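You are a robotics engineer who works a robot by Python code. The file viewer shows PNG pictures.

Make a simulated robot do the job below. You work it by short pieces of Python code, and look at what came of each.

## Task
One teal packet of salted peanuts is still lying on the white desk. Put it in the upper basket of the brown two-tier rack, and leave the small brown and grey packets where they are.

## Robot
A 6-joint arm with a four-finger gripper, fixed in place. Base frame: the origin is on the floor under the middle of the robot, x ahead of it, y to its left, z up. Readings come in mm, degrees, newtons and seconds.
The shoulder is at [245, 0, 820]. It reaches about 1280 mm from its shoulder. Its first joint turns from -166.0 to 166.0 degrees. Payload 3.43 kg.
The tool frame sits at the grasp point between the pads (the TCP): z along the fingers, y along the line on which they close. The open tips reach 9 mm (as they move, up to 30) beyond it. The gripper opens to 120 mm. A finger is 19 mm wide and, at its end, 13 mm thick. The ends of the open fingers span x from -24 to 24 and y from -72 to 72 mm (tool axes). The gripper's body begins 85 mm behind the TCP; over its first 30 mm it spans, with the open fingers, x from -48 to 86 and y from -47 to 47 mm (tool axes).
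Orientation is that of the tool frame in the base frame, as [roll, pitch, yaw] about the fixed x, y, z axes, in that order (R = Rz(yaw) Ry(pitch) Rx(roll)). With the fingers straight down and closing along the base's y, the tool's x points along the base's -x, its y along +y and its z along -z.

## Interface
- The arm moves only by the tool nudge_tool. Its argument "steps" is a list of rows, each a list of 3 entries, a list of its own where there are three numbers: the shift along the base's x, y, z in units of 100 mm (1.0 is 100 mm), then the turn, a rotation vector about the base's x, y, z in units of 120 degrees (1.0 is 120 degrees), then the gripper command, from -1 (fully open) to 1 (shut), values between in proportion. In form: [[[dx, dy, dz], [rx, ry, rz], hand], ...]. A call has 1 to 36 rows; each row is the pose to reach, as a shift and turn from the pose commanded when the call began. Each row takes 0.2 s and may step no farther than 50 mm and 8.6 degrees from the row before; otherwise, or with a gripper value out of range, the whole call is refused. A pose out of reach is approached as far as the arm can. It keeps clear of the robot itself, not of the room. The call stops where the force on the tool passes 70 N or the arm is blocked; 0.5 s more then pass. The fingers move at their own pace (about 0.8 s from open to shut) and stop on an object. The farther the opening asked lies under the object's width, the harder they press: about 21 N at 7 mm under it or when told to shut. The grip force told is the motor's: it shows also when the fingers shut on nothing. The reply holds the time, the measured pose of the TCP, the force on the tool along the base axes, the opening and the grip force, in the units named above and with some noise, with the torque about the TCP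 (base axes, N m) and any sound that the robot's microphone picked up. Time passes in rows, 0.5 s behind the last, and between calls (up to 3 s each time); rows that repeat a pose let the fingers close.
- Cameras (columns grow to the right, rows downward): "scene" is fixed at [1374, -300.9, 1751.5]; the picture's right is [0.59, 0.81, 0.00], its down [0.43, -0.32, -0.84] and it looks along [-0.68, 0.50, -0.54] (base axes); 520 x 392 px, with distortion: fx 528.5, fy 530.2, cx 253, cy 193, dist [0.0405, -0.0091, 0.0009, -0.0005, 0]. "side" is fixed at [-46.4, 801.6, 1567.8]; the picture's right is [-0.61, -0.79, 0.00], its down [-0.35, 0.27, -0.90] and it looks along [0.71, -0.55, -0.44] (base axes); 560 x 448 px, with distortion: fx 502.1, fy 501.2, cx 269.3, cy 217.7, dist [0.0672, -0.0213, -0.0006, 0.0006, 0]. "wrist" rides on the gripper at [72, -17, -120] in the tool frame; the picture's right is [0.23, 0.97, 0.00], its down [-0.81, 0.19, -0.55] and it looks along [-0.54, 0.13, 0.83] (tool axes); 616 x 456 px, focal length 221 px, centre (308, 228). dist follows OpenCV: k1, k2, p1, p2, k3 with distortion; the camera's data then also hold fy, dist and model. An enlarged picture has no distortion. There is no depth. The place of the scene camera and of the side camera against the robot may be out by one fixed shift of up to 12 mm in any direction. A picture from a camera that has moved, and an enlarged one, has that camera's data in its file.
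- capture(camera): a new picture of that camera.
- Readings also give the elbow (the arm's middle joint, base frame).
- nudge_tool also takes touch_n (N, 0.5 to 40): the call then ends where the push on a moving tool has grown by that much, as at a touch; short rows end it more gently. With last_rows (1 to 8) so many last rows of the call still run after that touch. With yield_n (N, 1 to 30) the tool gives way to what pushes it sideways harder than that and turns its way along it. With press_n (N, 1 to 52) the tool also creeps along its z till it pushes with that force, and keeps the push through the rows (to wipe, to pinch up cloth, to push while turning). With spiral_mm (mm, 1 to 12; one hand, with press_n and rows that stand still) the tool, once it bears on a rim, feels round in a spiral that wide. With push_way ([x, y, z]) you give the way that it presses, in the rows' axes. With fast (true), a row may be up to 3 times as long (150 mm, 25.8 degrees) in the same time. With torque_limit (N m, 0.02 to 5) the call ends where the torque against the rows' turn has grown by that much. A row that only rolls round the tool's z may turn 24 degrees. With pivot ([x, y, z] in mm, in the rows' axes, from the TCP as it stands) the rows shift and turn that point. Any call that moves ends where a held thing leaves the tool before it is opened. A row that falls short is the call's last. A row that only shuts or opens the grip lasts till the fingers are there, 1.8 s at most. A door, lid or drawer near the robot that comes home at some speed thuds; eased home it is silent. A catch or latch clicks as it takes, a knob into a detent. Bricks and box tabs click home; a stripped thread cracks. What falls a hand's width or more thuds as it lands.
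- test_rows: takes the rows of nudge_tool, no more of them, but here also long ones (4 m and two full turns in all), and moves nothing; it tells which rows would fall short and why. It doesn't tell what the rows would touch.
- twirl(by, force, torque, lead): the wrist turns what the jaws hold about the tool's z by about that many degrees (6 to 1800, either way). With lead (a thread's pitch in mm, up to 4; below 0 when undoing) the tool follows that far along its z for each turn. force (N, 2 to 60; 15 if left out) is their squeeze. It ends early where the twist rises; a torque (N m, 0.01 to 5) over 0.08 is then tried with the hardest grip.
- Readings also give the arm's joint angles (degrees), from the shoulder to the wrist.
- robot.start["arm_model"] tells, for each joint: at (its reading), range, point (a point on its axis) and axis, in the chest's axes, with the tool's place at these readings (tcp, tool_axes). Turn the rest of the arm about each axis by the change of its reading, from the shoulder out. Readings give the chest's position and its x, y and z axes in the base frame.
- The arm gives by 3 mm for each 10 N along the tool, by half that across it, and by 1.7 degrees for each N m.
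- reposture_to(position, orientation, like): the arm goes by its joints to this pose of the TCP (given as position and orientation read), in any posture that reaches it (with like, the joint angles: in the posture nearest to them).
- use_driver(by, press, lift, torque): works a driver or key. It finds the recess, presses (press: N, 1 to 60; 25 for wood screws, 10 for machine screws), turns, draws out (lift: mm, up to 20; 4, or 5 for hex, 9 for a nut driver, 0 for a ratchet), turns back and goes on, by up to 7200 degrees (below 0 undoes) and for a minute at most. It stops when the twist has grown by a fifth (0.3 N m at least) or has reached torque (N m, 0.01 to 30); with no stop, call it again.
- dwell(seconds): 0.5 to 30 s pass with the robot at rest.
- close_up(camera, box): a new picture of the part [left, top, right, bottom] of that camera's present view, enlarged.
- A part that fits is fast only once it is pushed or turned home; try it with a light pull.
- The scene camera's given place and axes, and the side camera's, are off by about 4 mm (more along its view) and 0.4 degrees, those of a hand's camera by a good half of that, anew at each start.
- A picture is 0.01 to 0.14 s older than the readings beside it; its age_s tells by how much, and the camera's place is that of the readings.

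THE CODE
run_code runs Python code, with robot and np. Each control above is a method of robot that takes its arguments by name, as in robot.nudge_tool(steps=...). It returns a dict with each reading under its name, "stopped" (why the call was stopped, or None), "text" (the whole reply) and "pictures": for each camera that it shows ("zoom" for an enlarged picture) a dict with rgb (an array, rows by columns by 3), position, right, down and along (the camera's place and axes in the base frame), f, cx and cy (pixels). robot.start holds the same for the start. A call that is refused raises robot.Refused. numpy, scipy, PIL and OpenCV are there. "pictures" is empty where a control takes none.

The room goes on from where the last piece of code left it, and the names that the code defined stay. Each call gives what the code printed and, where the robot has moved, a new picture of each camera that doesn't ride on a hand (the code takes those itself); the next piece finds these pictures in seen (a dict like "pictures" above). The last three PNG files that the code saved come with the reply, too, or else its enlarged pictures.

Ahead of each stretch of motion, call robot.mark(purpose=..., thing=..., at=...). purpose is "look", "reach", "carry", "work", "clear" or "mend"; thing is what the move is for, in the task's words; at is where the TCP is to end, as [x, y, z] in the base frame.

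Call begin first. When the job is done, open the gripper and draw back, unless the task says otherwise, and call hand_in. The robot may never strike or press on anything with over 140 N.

Request:
begin()

```text
The code runs in /workdir/runs/start0.
time: 0.0
position: [365.3, 25.0, 1362.5]
orientation: [179.9, -0.1, -180.0]
force: [0.4, -0.3, -0.3]
moment: [0.0, -0.02, 0.04]
opening: 119.4
grasp_force: 0.1
joint angles: [-13.8, -30.4, 0.0, 35.1, 0.0, 89.3, 13.8]
elbow: [-0.4, -57.1, 1250.2]
chest position: [256.5, 0.8, 816.0]
chest axes: [[0.9999, 0.0005, -0.0132], [-0.0005, 1.0, 0.0], [0.0132, 0.0, 0.9999]]
at 0 s; pictures: scene, side
```

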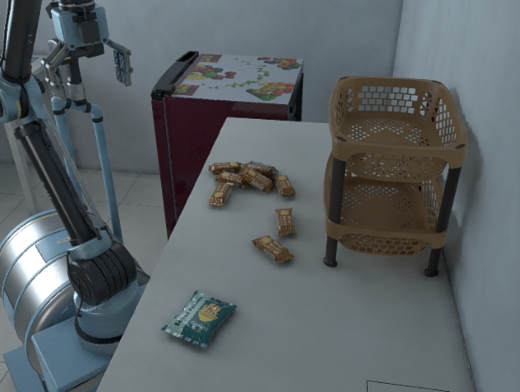

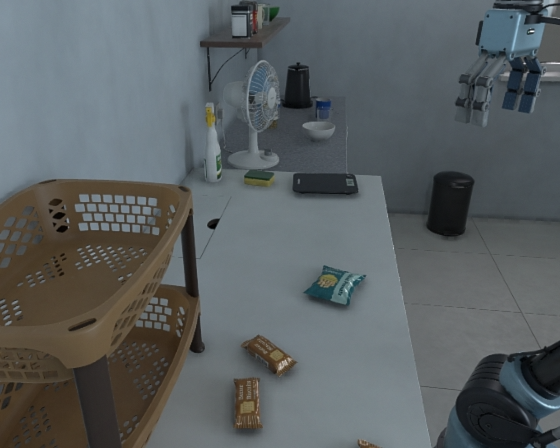

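```python
print(robot.start.keys())
print(robot.start['arm_model'])
for k,p in robot.start['pictures'].items():
    print(k,{a:b for a,b in p.items() if a!='rgb'})
from PIL import Image
def save(p,n):
    Image.fromarray(p['rgb']).save(n)
z1=robot.close_up(camera='scene',box=[150,275,250,360])['pictures']['zoom']
z2=robot.close_up(camera='side',box=[290,250,380,322])['pictures']['zoom']
w=robot.capture(camera='wrist')['pictures']['wrist']
for p in (z1,z2,w): print({a:b for a,b in p.items() if a!='rgb'}, p['rgb'].shape)
save(z1,'z1.png');save(z2,'z2.png');save(w,'w.png')
```

```text
dict_keys(['stopped', 'text', 'time', 'position', 'orientation', 'force', 'moment', 'opening', 'grasp_force', 'joint angles', 'elbow', 'chest position', 'chest axes', 'pictures', 'arm_model'])
{'at': [-13.76, -30.43, 0.0, 35.14, 0.02, 89.28, 13.82], 'range': [[-164.0, 164.0], [-52.0, 84.0], [0.0, 0.0], [28.0, 167.0], [-164.0, 164.0], [-115.0, 115.0], [-172.0, 172.0]], 'point': [[-8.7, 0.0, -156.6], [-10.8, 0.0, 3.4], [-86.0, -18.0, 131.3], [-261.5, -60.0, 429.7], [-19.3, 0.5, 794.2], [77.8, 24.2, 795.5], [79.5, 24.5, 730.5]], 'axis': [[0.0132, 0.0, -0.9999], [0.0, 0.0, 0.0], [0.0, 0.0, 0.0], [0.0, 0.0, 0.0], [0.9712, 0.2379, 0.0128], [-0.2378, 0.9713, -0.0027], [0.0253, 0.0034, -0.9997]], 'slides': [False, False, False, False, False, False, False], 'tcp': [84.0, 25.1, 552.5], 'tool_axes': [[-0.9997, 0.0011, -0.0253], [0.001, 1.0, 0.0034], [0.0253, 0.0034, -0.9997]]}
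scene {'position': array([1374. , -300.9, 1751.5]), 'right': array([0.5918, 0.8061, 0.    ]), 'down': array([ 0.4337, -0.3184, -0.8429]), 'along': array([-0.6795,  0.4988, -0.5381]), 'f': 528.5, 'cx': 253.0, 'cy': 193.0, 'fy': 530.2, 'dist': array([ 0.0405, -0.0091,  0.0009, -0.0005,  0.    ]), 'model': 'radial', 'age_s': 0.07}
wrist {'position': array([ 293.7,    8.4, 1482. ]), 'right': array([-0.2286,  0.9736,  0.0041]), 'down': array([0.8122, 0.1883, 0.5521]), 'along': array([ 0.5368,  0.1295, -0.8337]), 'f': 221.0, 'cx': 308.0, 'cy': 228.0, 'age_s': 0.078}
side {'position': array([ -46.4,  801.6, 1567.8]), 'right': array([-0.6097, -0.7926,  0.    ]), 'down': array([-0.3468,  0.2668, -0.8992]), 'along': array([ 0.7127, -0.5482, -0.4375]), 'f': 502.1, 'cx': 269.3, 'cy': 217.7, 'fy': 501.2, 'dist': array([ 0.0672, -0.0213, -0.0006,  0.0006,  0.    ]), 'model': 'radial', 'age_s': 0.079}
{'position': array([1374. , -300.9, 1751.5]), 'right': array([0.5918, 0.8061, 0.    ]), 'down': array([ 0.4337, -0.3184, -0.8429]), 'along': array([-0.6795,  0.4988, -0.5381]), 'f': 2458.0, 'cx': 505.5, 'cy': -379.1, 'age_s': 0.07} (392, 520, 3)
{'position': array([ -46.4,  801.6, 1567.8]), 'right': array([-0.6097, -0.7926,  0.    ]), 'down': array([-0.3468,  0.2668, -0.8992]), 'along': array([ 0.7127, -0.5482, -0.4375]), 'f': 3106.8, 'cx': -125.1, 'cy': -199.7, 'age_s': 0.079} (445, 560, 3)
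{'position': array([ 293.7,    8.4, 1482. ]), 'right': array([-0.2286,  0.9736,  0.0041]), 'down': array([0.8122, 0.1883, 0.5521]), 'along': array([ 0.5368,  0.1295, -0.8337]), 'f': 221.0, 'cx': 308.0, 'cy': 228.0, 'age_s': 0.078} (456, 616, 3)
at 0 s; pictures: z1.png, z2.png, w.png
```

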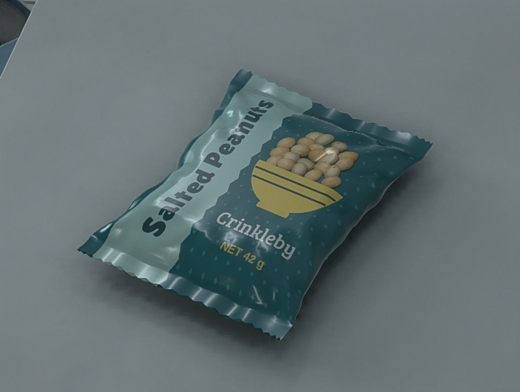

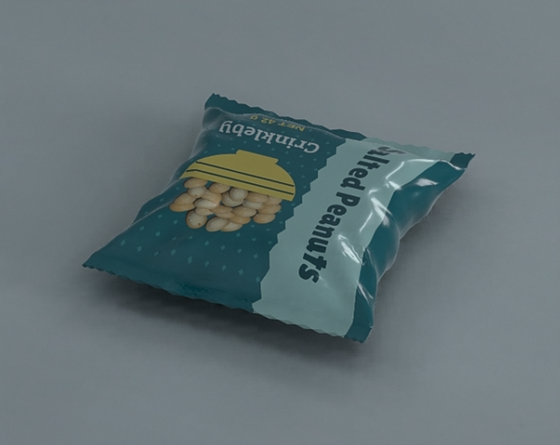

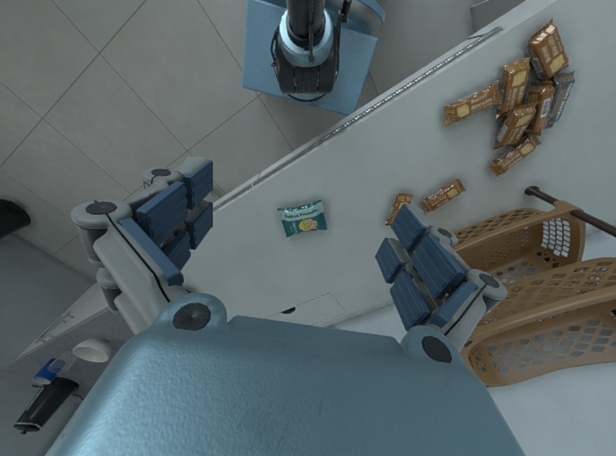

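```python
import cv2
def ray(p,uv):
    u,v=uv
    if 'dist' in p:
        K=np.array([[p['f'],0,p['cx']],[0,p['fy'],p['cy']],[0,0,1]])
        x,y=cv2.undistortPoints(np.array([[[u,v]]],float),K,np.array(p['dist']))[0,0]
    else:
        x=(u-p['cx'])/p['f'];y=(v-p['cy'])/p['f']
    d=p['along']+x*p['right']+y*p['down']
    return np.array(p['position']),d/np.linalg.norm(d)
def tri(*obs):
    A=np.zeros((3,3));b=np.zeros(3);rs=[]
    for p,uv in obs:
        o,d=ray(p,uv);M=np.eye(3)-np.outer(d,d);A+=M;b+=M@o;rs.append((o,M))
    X=np.linalg.solve(A,b)
    return X.round(1),[round(float(np.linalg.norm(M@(X-o))),1) for o,M in rs]
def proj(p,X):
    d=np.array(X)-p['position'];z=d@p['along'];x=d@p['right']/z;y=d@p['down']/z
    if 'dist' in p:
        k1,k2,p1,p2,k3=p['dist'];r=x*x+y*y;s=1+k1*r+k2*r*r
        x,y=x*s+2*p1*x*y+p2*(r+2*x*x),y*s+p1*(r+2*y*y)+2*p2*x*y
    return np.array([p['cx']+p['f']*x,p['cy']+p.get('fy',p['f'])*y])
def onz(p,uv,z):
    o,d=ray(p,uv);return (o+d*(z-o[2])/d[2]).round(1)
for a,b in [((243,69),(364,342)),((433,143),(83,265)),((287,340),(213,94)),((78,250),(474,155))]:
    X,e=tri((z1,a),(z2,b));print(X,e,proj(w,X))
z3=robot.close_up(camera='scene',box=[305,60,485,195])['pictures']['zoom']
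z4=robot.close_up(camera='side',box=[0,165,270,381])['pictures']['zoom']
z5=robot.close_up(camera='wrist',box=[255,185,350,255])['pictures']['zoom']
for p,n in((z3,'z3'),(z4,'z4'),(z5,'z5')):
    Image.fromarray(p['rgb']).resize((p['rgb'].shape[1]*2,p['rgb'].shape[0]*2),Image.LANCZOS).save(n+'.png')
```

```text
[566.6 122.4 916.4] [7.6, 7.6] [324.16525608 203.84905538]
[664.1 168.3 916. ] [7.5, 7.5] [329.95405526 233.90030058]
[723.1  49.1 915.6] [8.3, 8.3] [289.00297182 241.64527337]
[625.    1.4 917.2] [6.9, 6.9] [279.04795339 212.9681446 ]
at 0 s; pictures: z3.png, z4.png, z5.png
```

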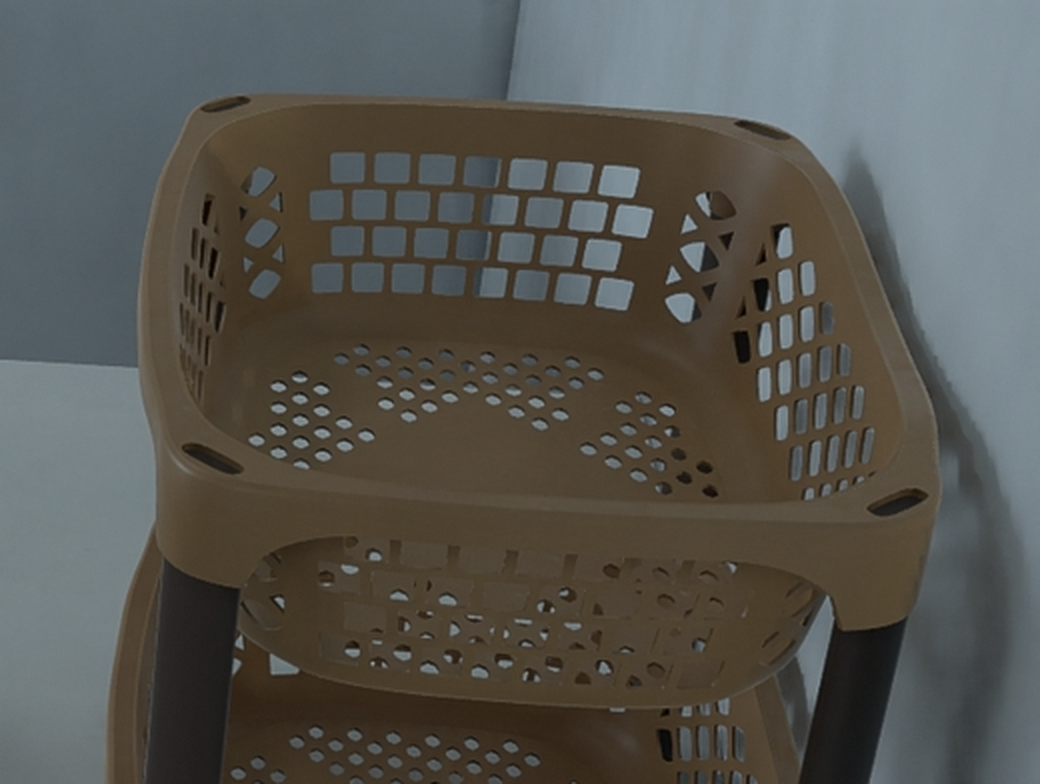

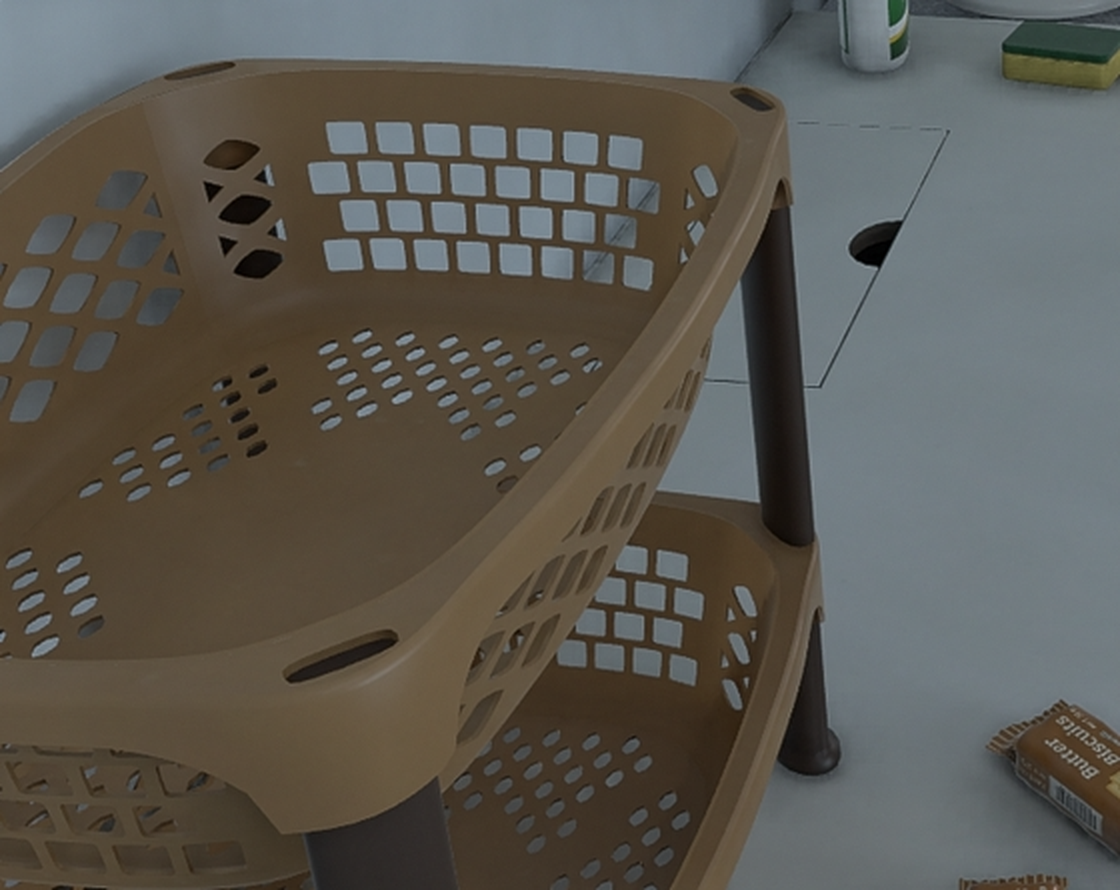

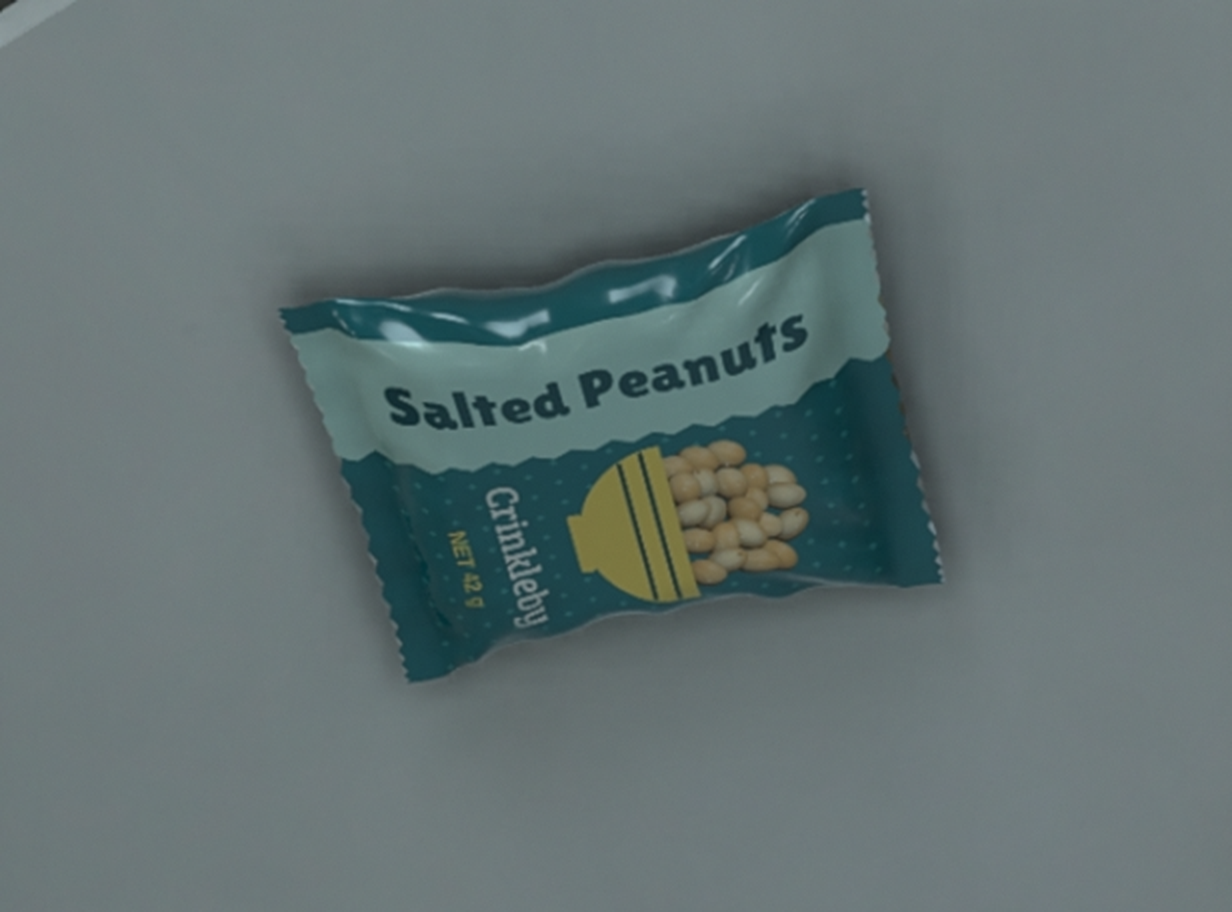

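```python
h=lambda u,v:((u+.5)/2-.5,(v+.5)/2-.5)
S=[(243,69),(433,143),(287,340),(78,250)];D=[(364,342),(83,265),(213,94),(474,155)];W=[h(866,188),h(944,583),h(409,683),h(279,309)]
for a,b,c in zip(S,D,W):
    print(tri((z1,a),(z2,b),(z5,c)),tri((z1,a),(z5,c)),tri((z2,b),(z5,c)))
print('rack')
print(tri((z3,h(212,459)),(z4,h(752,99))))
print(tri((z3,h(897,502)),(z4,h(200,70))))
print(tri((z3,h(226,104)),(z4,h(342,657))))
sc=robot.start['pictures']['scene'];sd=robot.start['pictures']['side']
print('foot',tri((sc,(330,263)),(z4,h(808,758))))
for z in (1260,1280,1300): print(onz(z3,h(762,130),z))
z6=robot.close_up(camera='scene',box=[240,195,350,278])['pictures']['zoom']
z7=robot.close_up(camera='side',box=[180,325,310,435])['pictures']['zoom']
z8=robot.close_up(camera='wrist',box=[380,130,560,265])['pictures']['zoom']
def save2(p,n): Image.fromarray(p['rgb']).resize((p['rgb'].shape[1]*2,p['rgb'].shape[0]*2),Image.LANCZOS).save(n+'.png')
save2(z6,'z6');save2(z7,'z7');save2(z8,'z8')
```

```text
(array([563.2, 119.3, 912.7]), [11.6, 5.7, 9.0]) (array([562.6, 123. , 905.3]), [9.2, 9.2]) (array([559.5, 113.8, 914.8]), [4.2, 4.2])
(array([661.3, 165.4, 911.8]), [11.5, 5.5, 9.0]) (array([661.3, 169.4, 905.2]), [9.3, 9.3]) (array([657.6, 159.9, 912.8]), [4.3, 4.3])
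(array([720.1,  45.5, 911.5]), [12.6, 6.1, 9.6]) (array([720.5,  48.7, 905. ]), [10.3, 10.3]) (array([716. ,  39.9, 913. ]), [4.5, 4.5])
(array([621.6,  -2. , 913.9]), [10.9, 5.2, 8.9]) (array([6.209e+02, 2.000e-01, 9.076e+02]), [9.1, 9.1]) (array([618.3,  -6.8, 915.7]), [4.6, 4.6])
rack
(array([ 669.5,  441.6, 1241.5]), [6.1, 6.1])
(array([ 842. ,  609.9, 1242.4]), [5.9, 5.9])
(array([ 411.5,  701.5, 1241.2]), [7.1, 7.1])
foot (array([667.1, 444.1, 900. ]), [8.3, 8.3])
[ 607.3  843.4 1260. ]
[ 638.5  796.8 1280. ]
[ 669.7  750.3 1300. ]
at 0 s; pictures: z6.png, z7.png, z8.png
```

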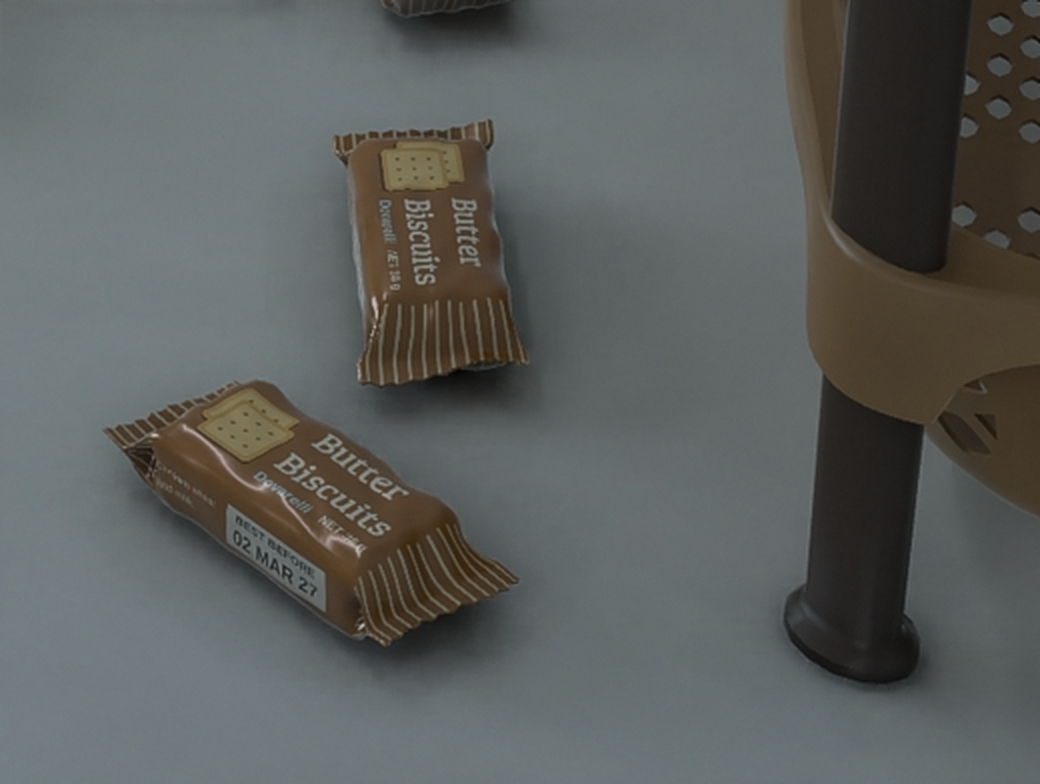

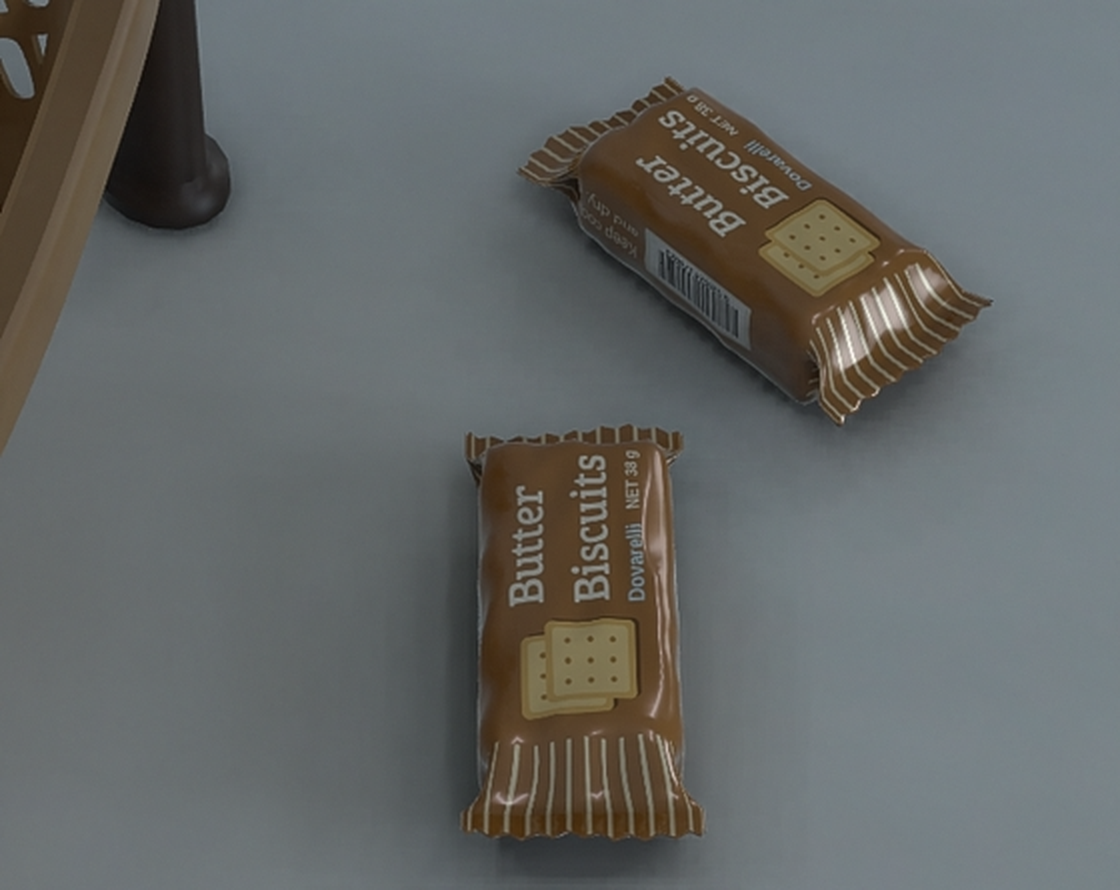

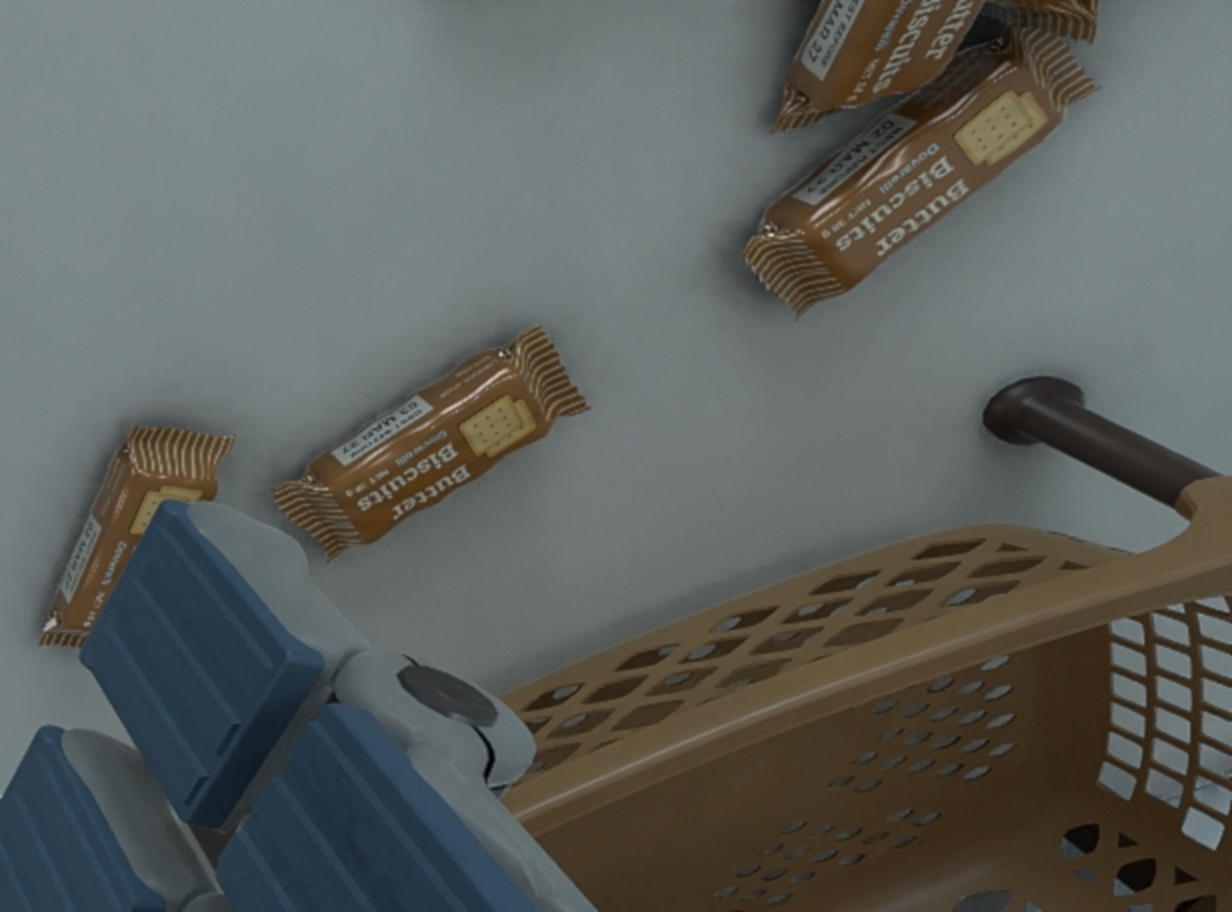

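```python
from scipy.spatial.transform import Rotation as Ro
cmdP=np.array(robot.start['position'],float);cmdR=Ro.from_euler('xyz',robot.start['orientation'],degrees=True)
def Rdown(a): # closing line at angle a
    return Ro.from_euler('z',a-90,degrees=True)*Ro.from_euler('xyz',[180,0,180],degrees=True)
def row(P,R,g):
    return [list(map(float,(np.array(P)-cmdP)/100)),list(map(float,(R*cmdR.inv()).as_rotvec(degrees=True)/120)),float(g)]
r=robot.test_rows(steps=[row([640,80,1030],Rdown(25.5),-1),row([640,80,920],Rdown(25.5),-1),row([630,200,1250],Rdown(30),-1),row([625,400,1330],Rdown(35),-1),row([622,650,1320],Rdown(44.5),-1),row([622,650,1150],Rdown(44.5),-1),row([560,560,1380],Rdown(44.5),-1)])
print(r['text'])
for a,b,c in [((359,381),(682,432),(273,490)),((528,362),(466,433),(330,560)),((493,120),(461,832),(591,407)),((332,137),(705,833),(540,326)),((104,430),(992,302),(137,427)),((238,381),(840,425),(234,437))]:
    print(tri((z6,h(*a)),(z7,h(*b))),tri((z6,h(*a)),(z7,h(*b)),(z8,h(*c))))
```

```text
would fall short: row 5, 6, 7 (row 5: the arm is stretched; short by 97.0 mm and 3.0 degrees; no clear posture reaches the last pose from here; it does with the tool turned by [30.0, 0.0, 0.0] degrees about the base axes)
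(array([514.6, 401.3, 912.9]), [7.8, 7.8]) (array([511.2, 399.4, 908.5]), [11.8, 5.8, 9.0])
(array([540.1, 440.8, 916.8]), [7.7, 7.7]) (array([536.3, 439.3, 912. ]), [11.9, 5.9, 9.6])
(array([447.8, 504.4, 921.9]), [8.1, 8.1]) (array([444.1, 502.8, 917.2]), [12.3, 6.0, 9.5])
(array([421.4, 465.1, 917.7]), [7.9, 7.9]) (array([418. , 463.3, 913.6]), [11.7, 5.8, 8.6])
(array([497.6, 326.5, 920.2]), [7.6, 7.6]) (array([494.3, 324.3, 916.2]), [11.4, 5.7, 8.7])
(array([494.7, 373.6, 913.6]), [8.4, 8.4]) (array([491.7, 371. , 909.1]), [12.5, 5.9, 9.2])
at 0 s; pictures: scene, side
```

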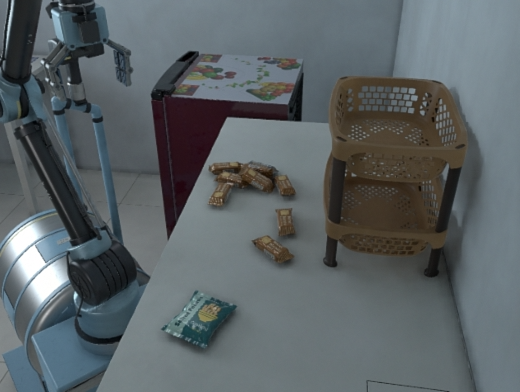

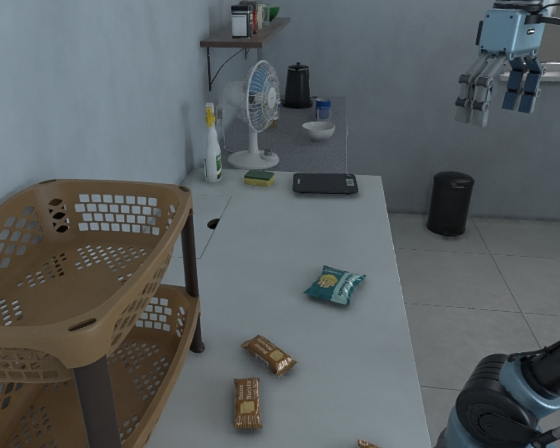

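```python
a1=robot.close_up(camera='scene',box=[335,95,445,178])['pictures']['zoom']
a2=robot.close_up(camera='side',box=[0,215,160,343])['pictures']['zoom']
C=np.array([627,656.]);eu=np.array([np.cos(np.radians(44.5)),np.sin(np.radians(44.5))]);ev=np.array([-eu[1],eu[0]])
def rect(p,z,off):
    U,V=np.meshgrid(np.arange(-130,130,.7),np.arange(190,-190,-.7))
    X=np.stack([C[0]+U*eu[0]+V*ev[0],C[1]+U*eu[1]+V*ev[1],U*0+z],-1)-p['position']-off
    zz=X@p['along'];mx=p['cx']+p['f']*(X@p['right'])/zz;my=p['cy']+p['f']*(X@p['down'])/zz
    return cv2.remap(p['rgb'],mx.astype('f'),my.astype('f'),cv2.INTER_LINEAR)
o=np.r_[eu,0]*6.5
ims=[]
for z in (1120,1135,1150):
    ims.append(np.vstack([rect(a1,z,-o),rect(a2,z,o)]))
Image.fromarray(np.clip(np.hstack(ims)*1.8,0,255).astype('uint8')).save('rect.png')
def Rlean(a,t,az=60):
    ax=np.array([np.sin(np.radians(az)),-np.cos(np.radians(az)),0])
    return Ro.from_rotvec(ax*t,degrees=True)*Rdown(a)
print(Rlean(44.5,20).apply([0,0,1]))
for P in ([615,645,1160],[615,645,1220],[615,645,1290],[590,620,1290],[560,590,1300]):
    for t in (0,10,20,30):
        r=robot.test_rows(steps=[row([560,400,1300],Rlean(44.5,t),-1),row(P,Rlean(44.5,t),-1)])
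        print(P,t,r['text'][:110])
```

```text
[ 0.17101007  0.29619813 -0.93969262]
[615, 645, 1160] 0 every row is in reach
[615, 645, 1160] 10 every row is in reach
[615, 645, 1160] 20 every row is in reach
[615, 645, 1160] 30 every row is in reach
[615, 645, 1220] 0 every row is in reach
[615, 645, 1220] 10 every row is in reach
[615, 645, 1220] 20 every row is in reach
[615, 645, 1220] 30 every row is in reach
[615, 645, 1290] 0 would fall short: row 2 (row 2: the arm is stretched; short by 35.0 mm and 0.0 degrees; no clear posture reach
[615, 645, 1290] 10 every row is in reach
[615, 645, 1290] 20 every row is in reach
[615, 645, 1290] 30 every row is in reach
[590, 620, 1290] 0 every row is in reach
[590, 620, 1290] 10 every row is in reach
[590, 620, 1290] 20 every row is in reach
[590, 620, 1290] 30 every row is in reach
[560, 590, 1300] 0 every row is in reach
[560, 590, 1300] 10 every row is in reach
[560, 590, 1300] 20 every row is in reach
[560, 590, 1300] 30 every row is in reach
at 0 s; pictures: scene, side, rect.png
```

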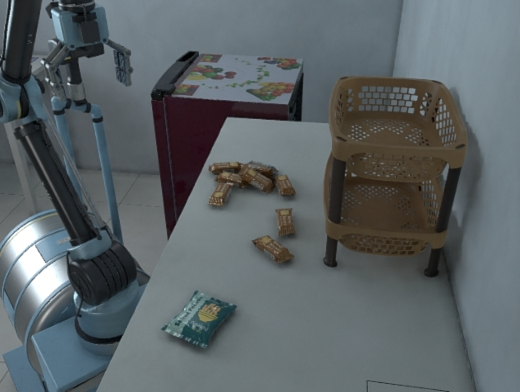

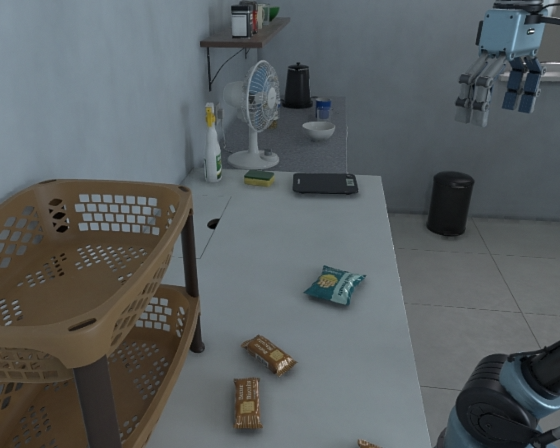

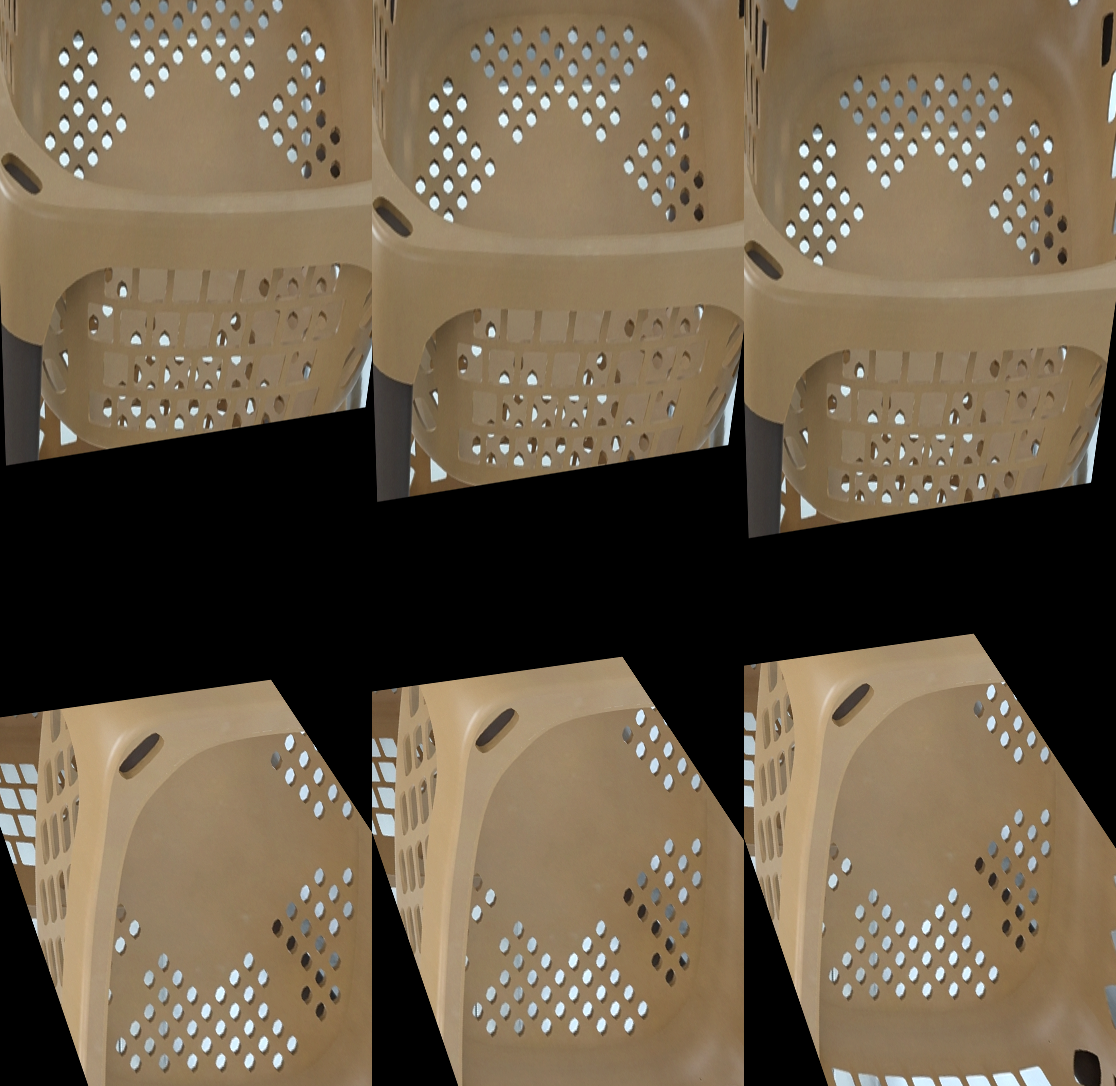

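```python
from scipy.interpolate import CubicSpline, PchipInterpolator
cmdG=-1.0
def plan(wps,vmax=42,wmax=7.0,nmin=4):
    # wps: (P,R,g); smooth curve through them, eased at both ends
    Ps=np.array([cmdP]+[np.array(x[0],float) for x in wps])
    Rv=np.array([np.zeros(3)]+[(x[1]*cmdR.inv()).as_rotvec(degrees=True) for x in wps])
    G=np.array([cmdG]+[x[2] for x in wps])
    d=np.maximum(np.linalg.norm(np.diff(Ps,axis=0),axis=1)/vmax,np.linalg.norm(np.diff(Rv,axis=0),axis=1)/wmax)+1e-3
    s=np.r_[0,np.cumsum(d)];f=PchipInterpolator(s,np.c_[Ps,Rv,G])
    n=max(nmin,int(np.ceil(s[-1]))+3)
    v=np.minimum(1,np.minimum(np.arange(n)+.7,n-np.arange(n)-.4)/3);t=np.cumsum(v)/v.sum()*s[-1]
    return f(np.minimum(t,s[-1]))
def rows_of(Q): return [[list(map(float,(q[:3]-cmdP)/100)),list(map(float,q[3:6]/120)),float(np.clip(q[6],-1,1))] for q in Q]
def go(Q,**kw):
    global cmdP,cmdR,cmdG
    r=robot.nudge_tool(steps=rows_of(Q),**kw)
    if r['stopped']:
        cmdP=np.array(r['position'],float);cmdR=Ro.from_euler('xyz',r['orientation'],degrees=True)
    else:
        cmdP=Q[-1,:3].copy();cmdR=Ro.from_rotvec(Q[-1,3:6],degrees=True)*cmdR
    cmdG=Q[-1,6]
    print(r['text']);return r
Q=plan([([590,68,1150],Rdown(36),-1),([639,77,1000],Rdown(25.5),-1)])
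print(len(Q),robot.test_rows(steps=rows_of(Q))['text'])
robot.mark(purpose='reach',thing='teal packet of salted peanuts',at=[639,77,924])
r=go(Q)
w2=robot.capture(camera='wrist')['pictures']['wrist'];save2(w2,'w2')
```

```text
15 every row is in reach
time: 4.2
position: [637.4, 77.4, 1000.5]
orientation: [-179.9, 0.2, 115.6]
force: [0.1, -1.1, 0.8]
moment: [-0.01, 0.02, -0.04]
opening: 119.4
grasp_force: 0.1
joint angles: [-11.8, -18.4, 0.0, 95.3, -0.3, 89.3, 76.2]
elbow: [90.7, -31.5, 1298.2]
joints allow a turn about the tool's z of: [90.0, -240.0]
chest position: [256.0, 0.8, 816.0]
chest axes: [[0.9999, 0.0002, -0.0132], [-0.0002, 1.0, 0.0], [0.0132, 0.0, 0.9999]]
at 4 s; pictures: scene, side, w2.png
```

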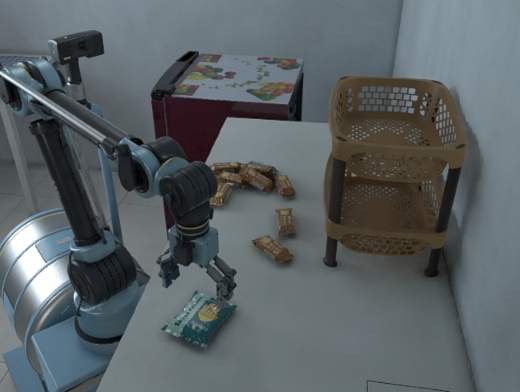

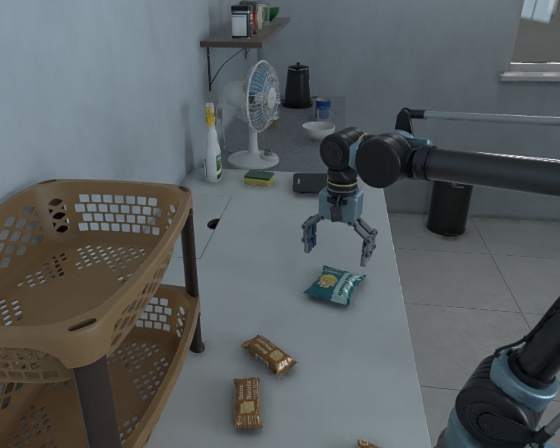

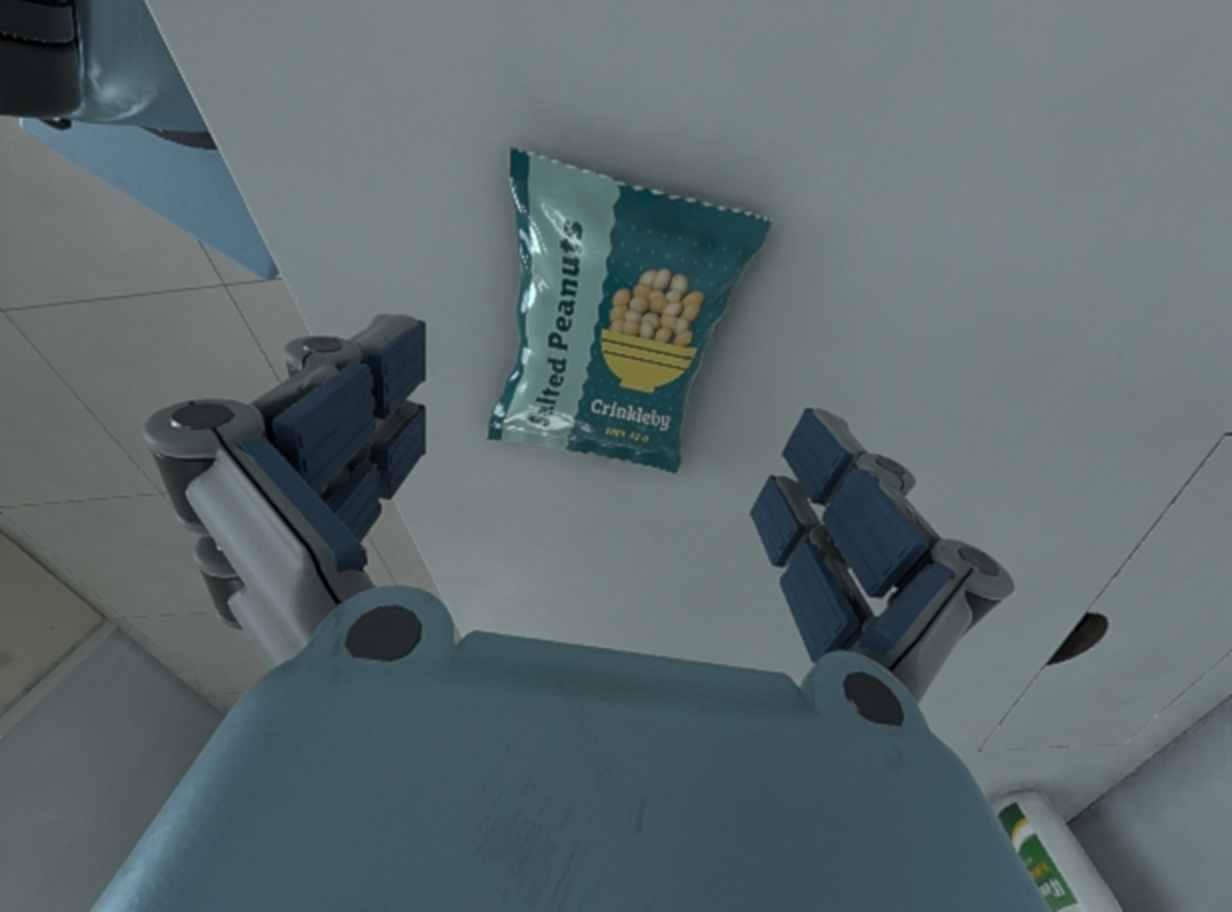

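```python
W2=[h(511,148),h(772,220),h(678,472),h(488,439)]
Xs=[]
for a,b,c,d in zip(S,D,W,W2):
    X=tri((z5,c),(w2,d));Xs.append(X[0]);print(X,tri((z2,b),(w2,d)),tri((z1,a),(w2,d)))
Xs=np.array(Xs);print(Xs.mean(0))
zc=Xs[:,2].mean()
L=onz(w2,h(517,310),zc);Rr=onz(w2,h(704,352),zc);print(L,Rr,np.linalg.norm(L-Rr),(L+Rr)/2)
print('top (bowl corner)',tri((z5,h(660,447)),(w2,h(602,329))),tri((z1,(258,160)),(z2,(294,201))))
b1=robot.close_up(camera='scene',box=[135,240,275,355])['pictures']['zoom']
b2=robot.close_up(camera='side',box=[275,205,405,315])['pictures']['zoom']
b3=robot.close_up(camera='wrist',box=[470,200,616,390])['pictures']['zoom']
print('hatch corner',tri((z4,h(822,387)),(w2,h(1226,434))),tri((z4,h(949,129)),(w2,h(979,751))))
save2(b1,'b1');save2(b2,'b2')
```

```text
(array([555.7, 113. , 912.9]), [0.5, 0.5]) (array([558.5, 116.3, 920.2]), [2.7, 2.7]) (array([562.1, 121.7, 913.6]), [10.3, 10.3])
(array([653.7, 159.6, 910.5]), [1.1, 1.1]) (array([654.6, 162.1, 917.2]), [3.8, 3.8]) (array([658.8, 170. , 905.4]), [9.4, 9.4])
(array([715. ,  38.9, 906.4]), [0.4, 0.4]) (array([707.5,  48.5, 923.1]), [3.3, 3.3]) (array([718.2,  49.3, 909.1]), [10.3, 10.3])
(array([614.8,  -8.1, 912.2]), [0.5, 0.5]) (array([613.3,   3.5, 926.4]), [1.3, 1.3]) (array([619.8,   2.1, 914.8]), [9.0, 9.0])
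[634.8   75.85 910.5 ]
[589.8  61.6 910.5] [672.1 102.  910.5] 91.68124126559375 [630.95  81.8  910.5 ]
top (bowl corner) (array([624.4,  82.3, 923.1]), [0.6, 0.6]) (array([634.3,  90.6, 927.5]), [7.3, 7.3])
hatch corner (array([953.7, 256.6, 898.9]), [3.5, 3.5]) (array([1260. ,  -40.6,  890.8]), [3.9, 3.9])
at 4 s; pictures: b1.png, b2.png
```

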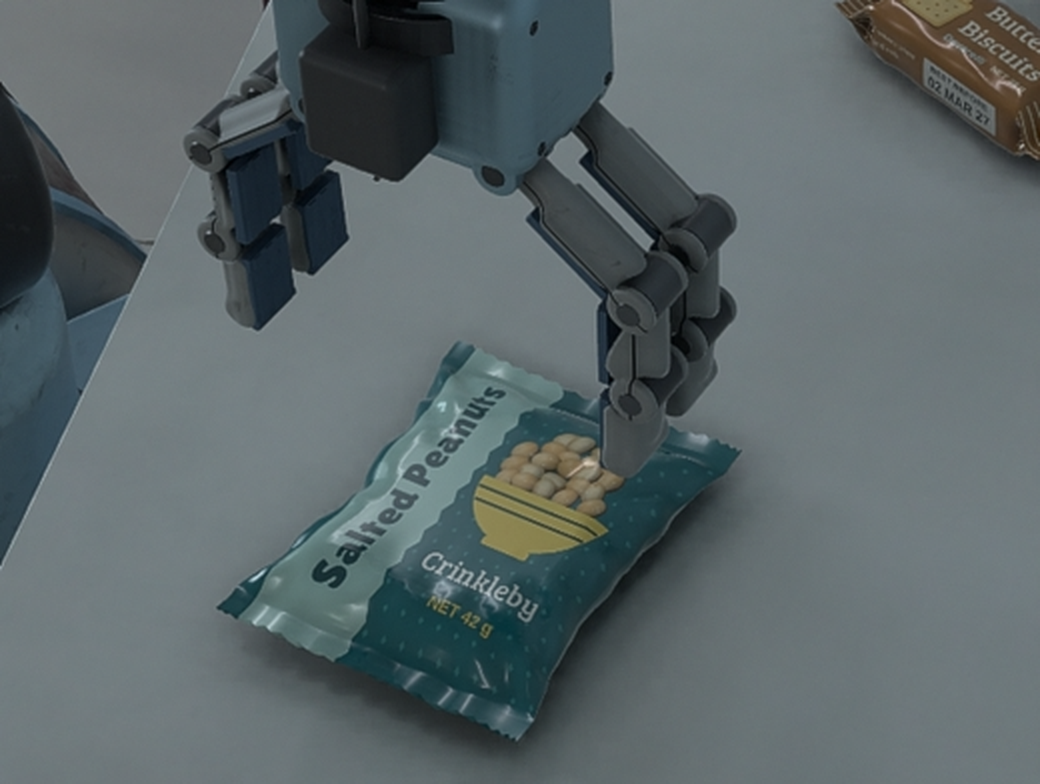

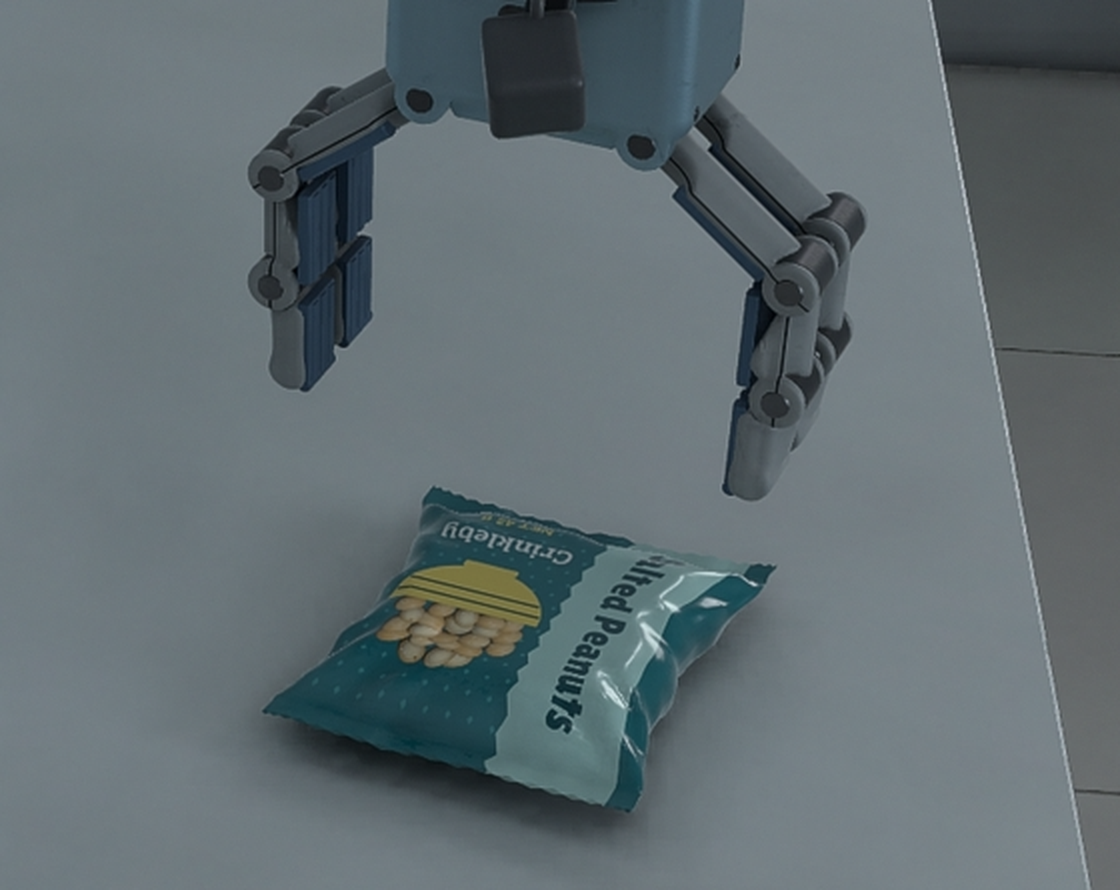

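```python
Rn=Ro.from_euler('xyz',r['orientation'],degrees=True);Pn=np.array(r['position'])
print(tri((b1,h(312,274)),(b2,h(725,491))),Pn+Rn.apply([24,-60,9]))
for t,im,uv in [([24,-60,9],b1,(312,274)),([-24,-60,9],b1,(258,330)),([-24,60,9],b1,(601,466)),([24,-60,9],b2,(725,491)),([24,60,9],b2,(309,391)),([-24,60,9],b2,(371,315)),([24,-60,9],w2,(425,321)),([24,60,9],w2,(806,408))]:
    X=Pn+Rn.apply(t);o_,d_=ray(im,h(*uv));e=(o_+d_*((X-o_)@d_))-X;print(t,e.round(1))
def shifted(p,e):
    q=dict(p);q['position']=p['position']-np.array(e);return q
def err(im,lst):
    E=[]
    for t,uv in lst:
        X=Pn+Rn.apply(t);o_,d_=ray(im,h(*uv));E.append((o_+d_*((X-o_)@d_))-X)
    return np.mean(E,0)
e1=err(b1,[([24,-60,9],(312,274)),([-24,-60,9],(258,330)),([-24,60,9],(601,466))]);e2=err(b2,[([24,-60,9],(725,491)),([24,60,9],(309,391)),([-24,60,9],(371,315))])
for a,b,d in zip(S,D,W2): print(tri((shifted(z1,e1),a),(shifted(z2,e2),b)),tri((shifted(z1,e1),a),(shifted(z2,e2),b),(w2,d)))
print('top',tri((shifted(z1,e1),(258,160)),(shifted(z2,e2),(294,201))),tri((shifted(z1,e1),(286,218)),(shifted(z2,e2),(237,150))))
for a,b in [((212,459),(752,99)),((897,502),(200,70)),((226,104),(342,657))]: print(tri((shifted(z3,e1),h(*a)),(shifted(z4,e2),h(*b))))
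print('hatch',tri((shifted(sc,e1),(367,380.5)),(shifted(z4,e2),h(822,387))))
```

```text
(array([585.6,  67. , 988. ]), [2.9, 2.9]) [572.91938647  73.083954   991.52101197]
[24, -60, 9] [ 8.8 -1.3 -9.8]
[-24, -60, 9] [ 8.2 12.7 -2.5]
[-24, 60, 9] [10.4 13.6 -2. ]
[24, -60, 9] [3.7 0.1 3.9]
[24, 60, 9] [4.2 1.1 4. ]
[-24, 60, 9] [4.7 1.5 4.4]
[24, -60, 9] [-2.  -1.7  1.1]
[24, 60, 9] [-1.1 -2.6 -0.5]
(array([556.7, 120.1, 915.9]), [2.3, 2.3]) (array([557.1, 117.5, 916.2]), [4.3, 1.2, 3.9])
(array([653.7, 166.6, 915.2]), [2.7, 2.7]) (array([653.7, 164.1, 914.4]), [4.9, 0.8, 4.1])
(array([713.2,  46.8, 914.5]), [3.3, 3.3]) (array([712.1,  45.4, 914.3]), [5.0, 1.6, 3.5])
(array([615.6,  -1.4, 916.4]), [1.4, 1.4]) (array([615. ,  -2.2, 917. ]), [2.5, 0.4, 2.2])
top (array([624.3,  88.4, 926.8]), [2.1, 2.1]) (array([663.1,  80. , 926.4]), [1.7, 1.7])
(array([ 653.6,  444. , 1241.2]), [3.5, 3.5])
(array([ 827.4,  611.1, 1242. ]), [5.8, 5.8])
(array([ 396.6,  701.5, 1243.3]), [5.2, 5.2])
hatch (array([951.8, 260.6, 900.6]), [4.8, 4.8])
at 4 s; pictures: none, as the robot has not moved
```

```python
robot.mark(purpose='reach',thing='teal packet of salted peanuts',at=[635,78,924])
Q=plan([([635.5,78,924],Rdown(25.5),-1)],vmax=30)
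q=Q[-1].copy();q[6]=-0.32
Q=np.vstack([Q,q,q])
r=go(Q)
w3=robot.capture(camera='wrist')['pictures']['wrist'];save2(w3,'w3')
b2=robot.close_up(camera='side',box=[275,215,405,325])['pictures']['zoom'];save2(b2,'b2')
```

```text
time: 6.6
position: [632.7, 79.6, 927.4]
orientation: [-178.9, -0.1, 115.7]
force: [-1.9, -1.8, 6.5]
mean force: [-2.29, -1.37, 7.69]
moment: [-0.06, 0.43, 0.08]
opening: 80.2
grasp_force: 3.2
joint angles: [-12.1, -16.3, 0.0, 105.7, -0.3, 90.2, 76.4]
elbow: [107.4, -31.5, 1300.9]
joints allow a turn about the tool's z of: [90.0, -240.0]
chest position: [256.5, -0.2, 815.1]
chest axes: [[0.9999, 0.0001, -0.013], [-0.0001, 1.0, 0.0001], [0.013, -0.0001, 0.9999]]
at 7 s; pictures: scene, side, w3.png, b2.png
```

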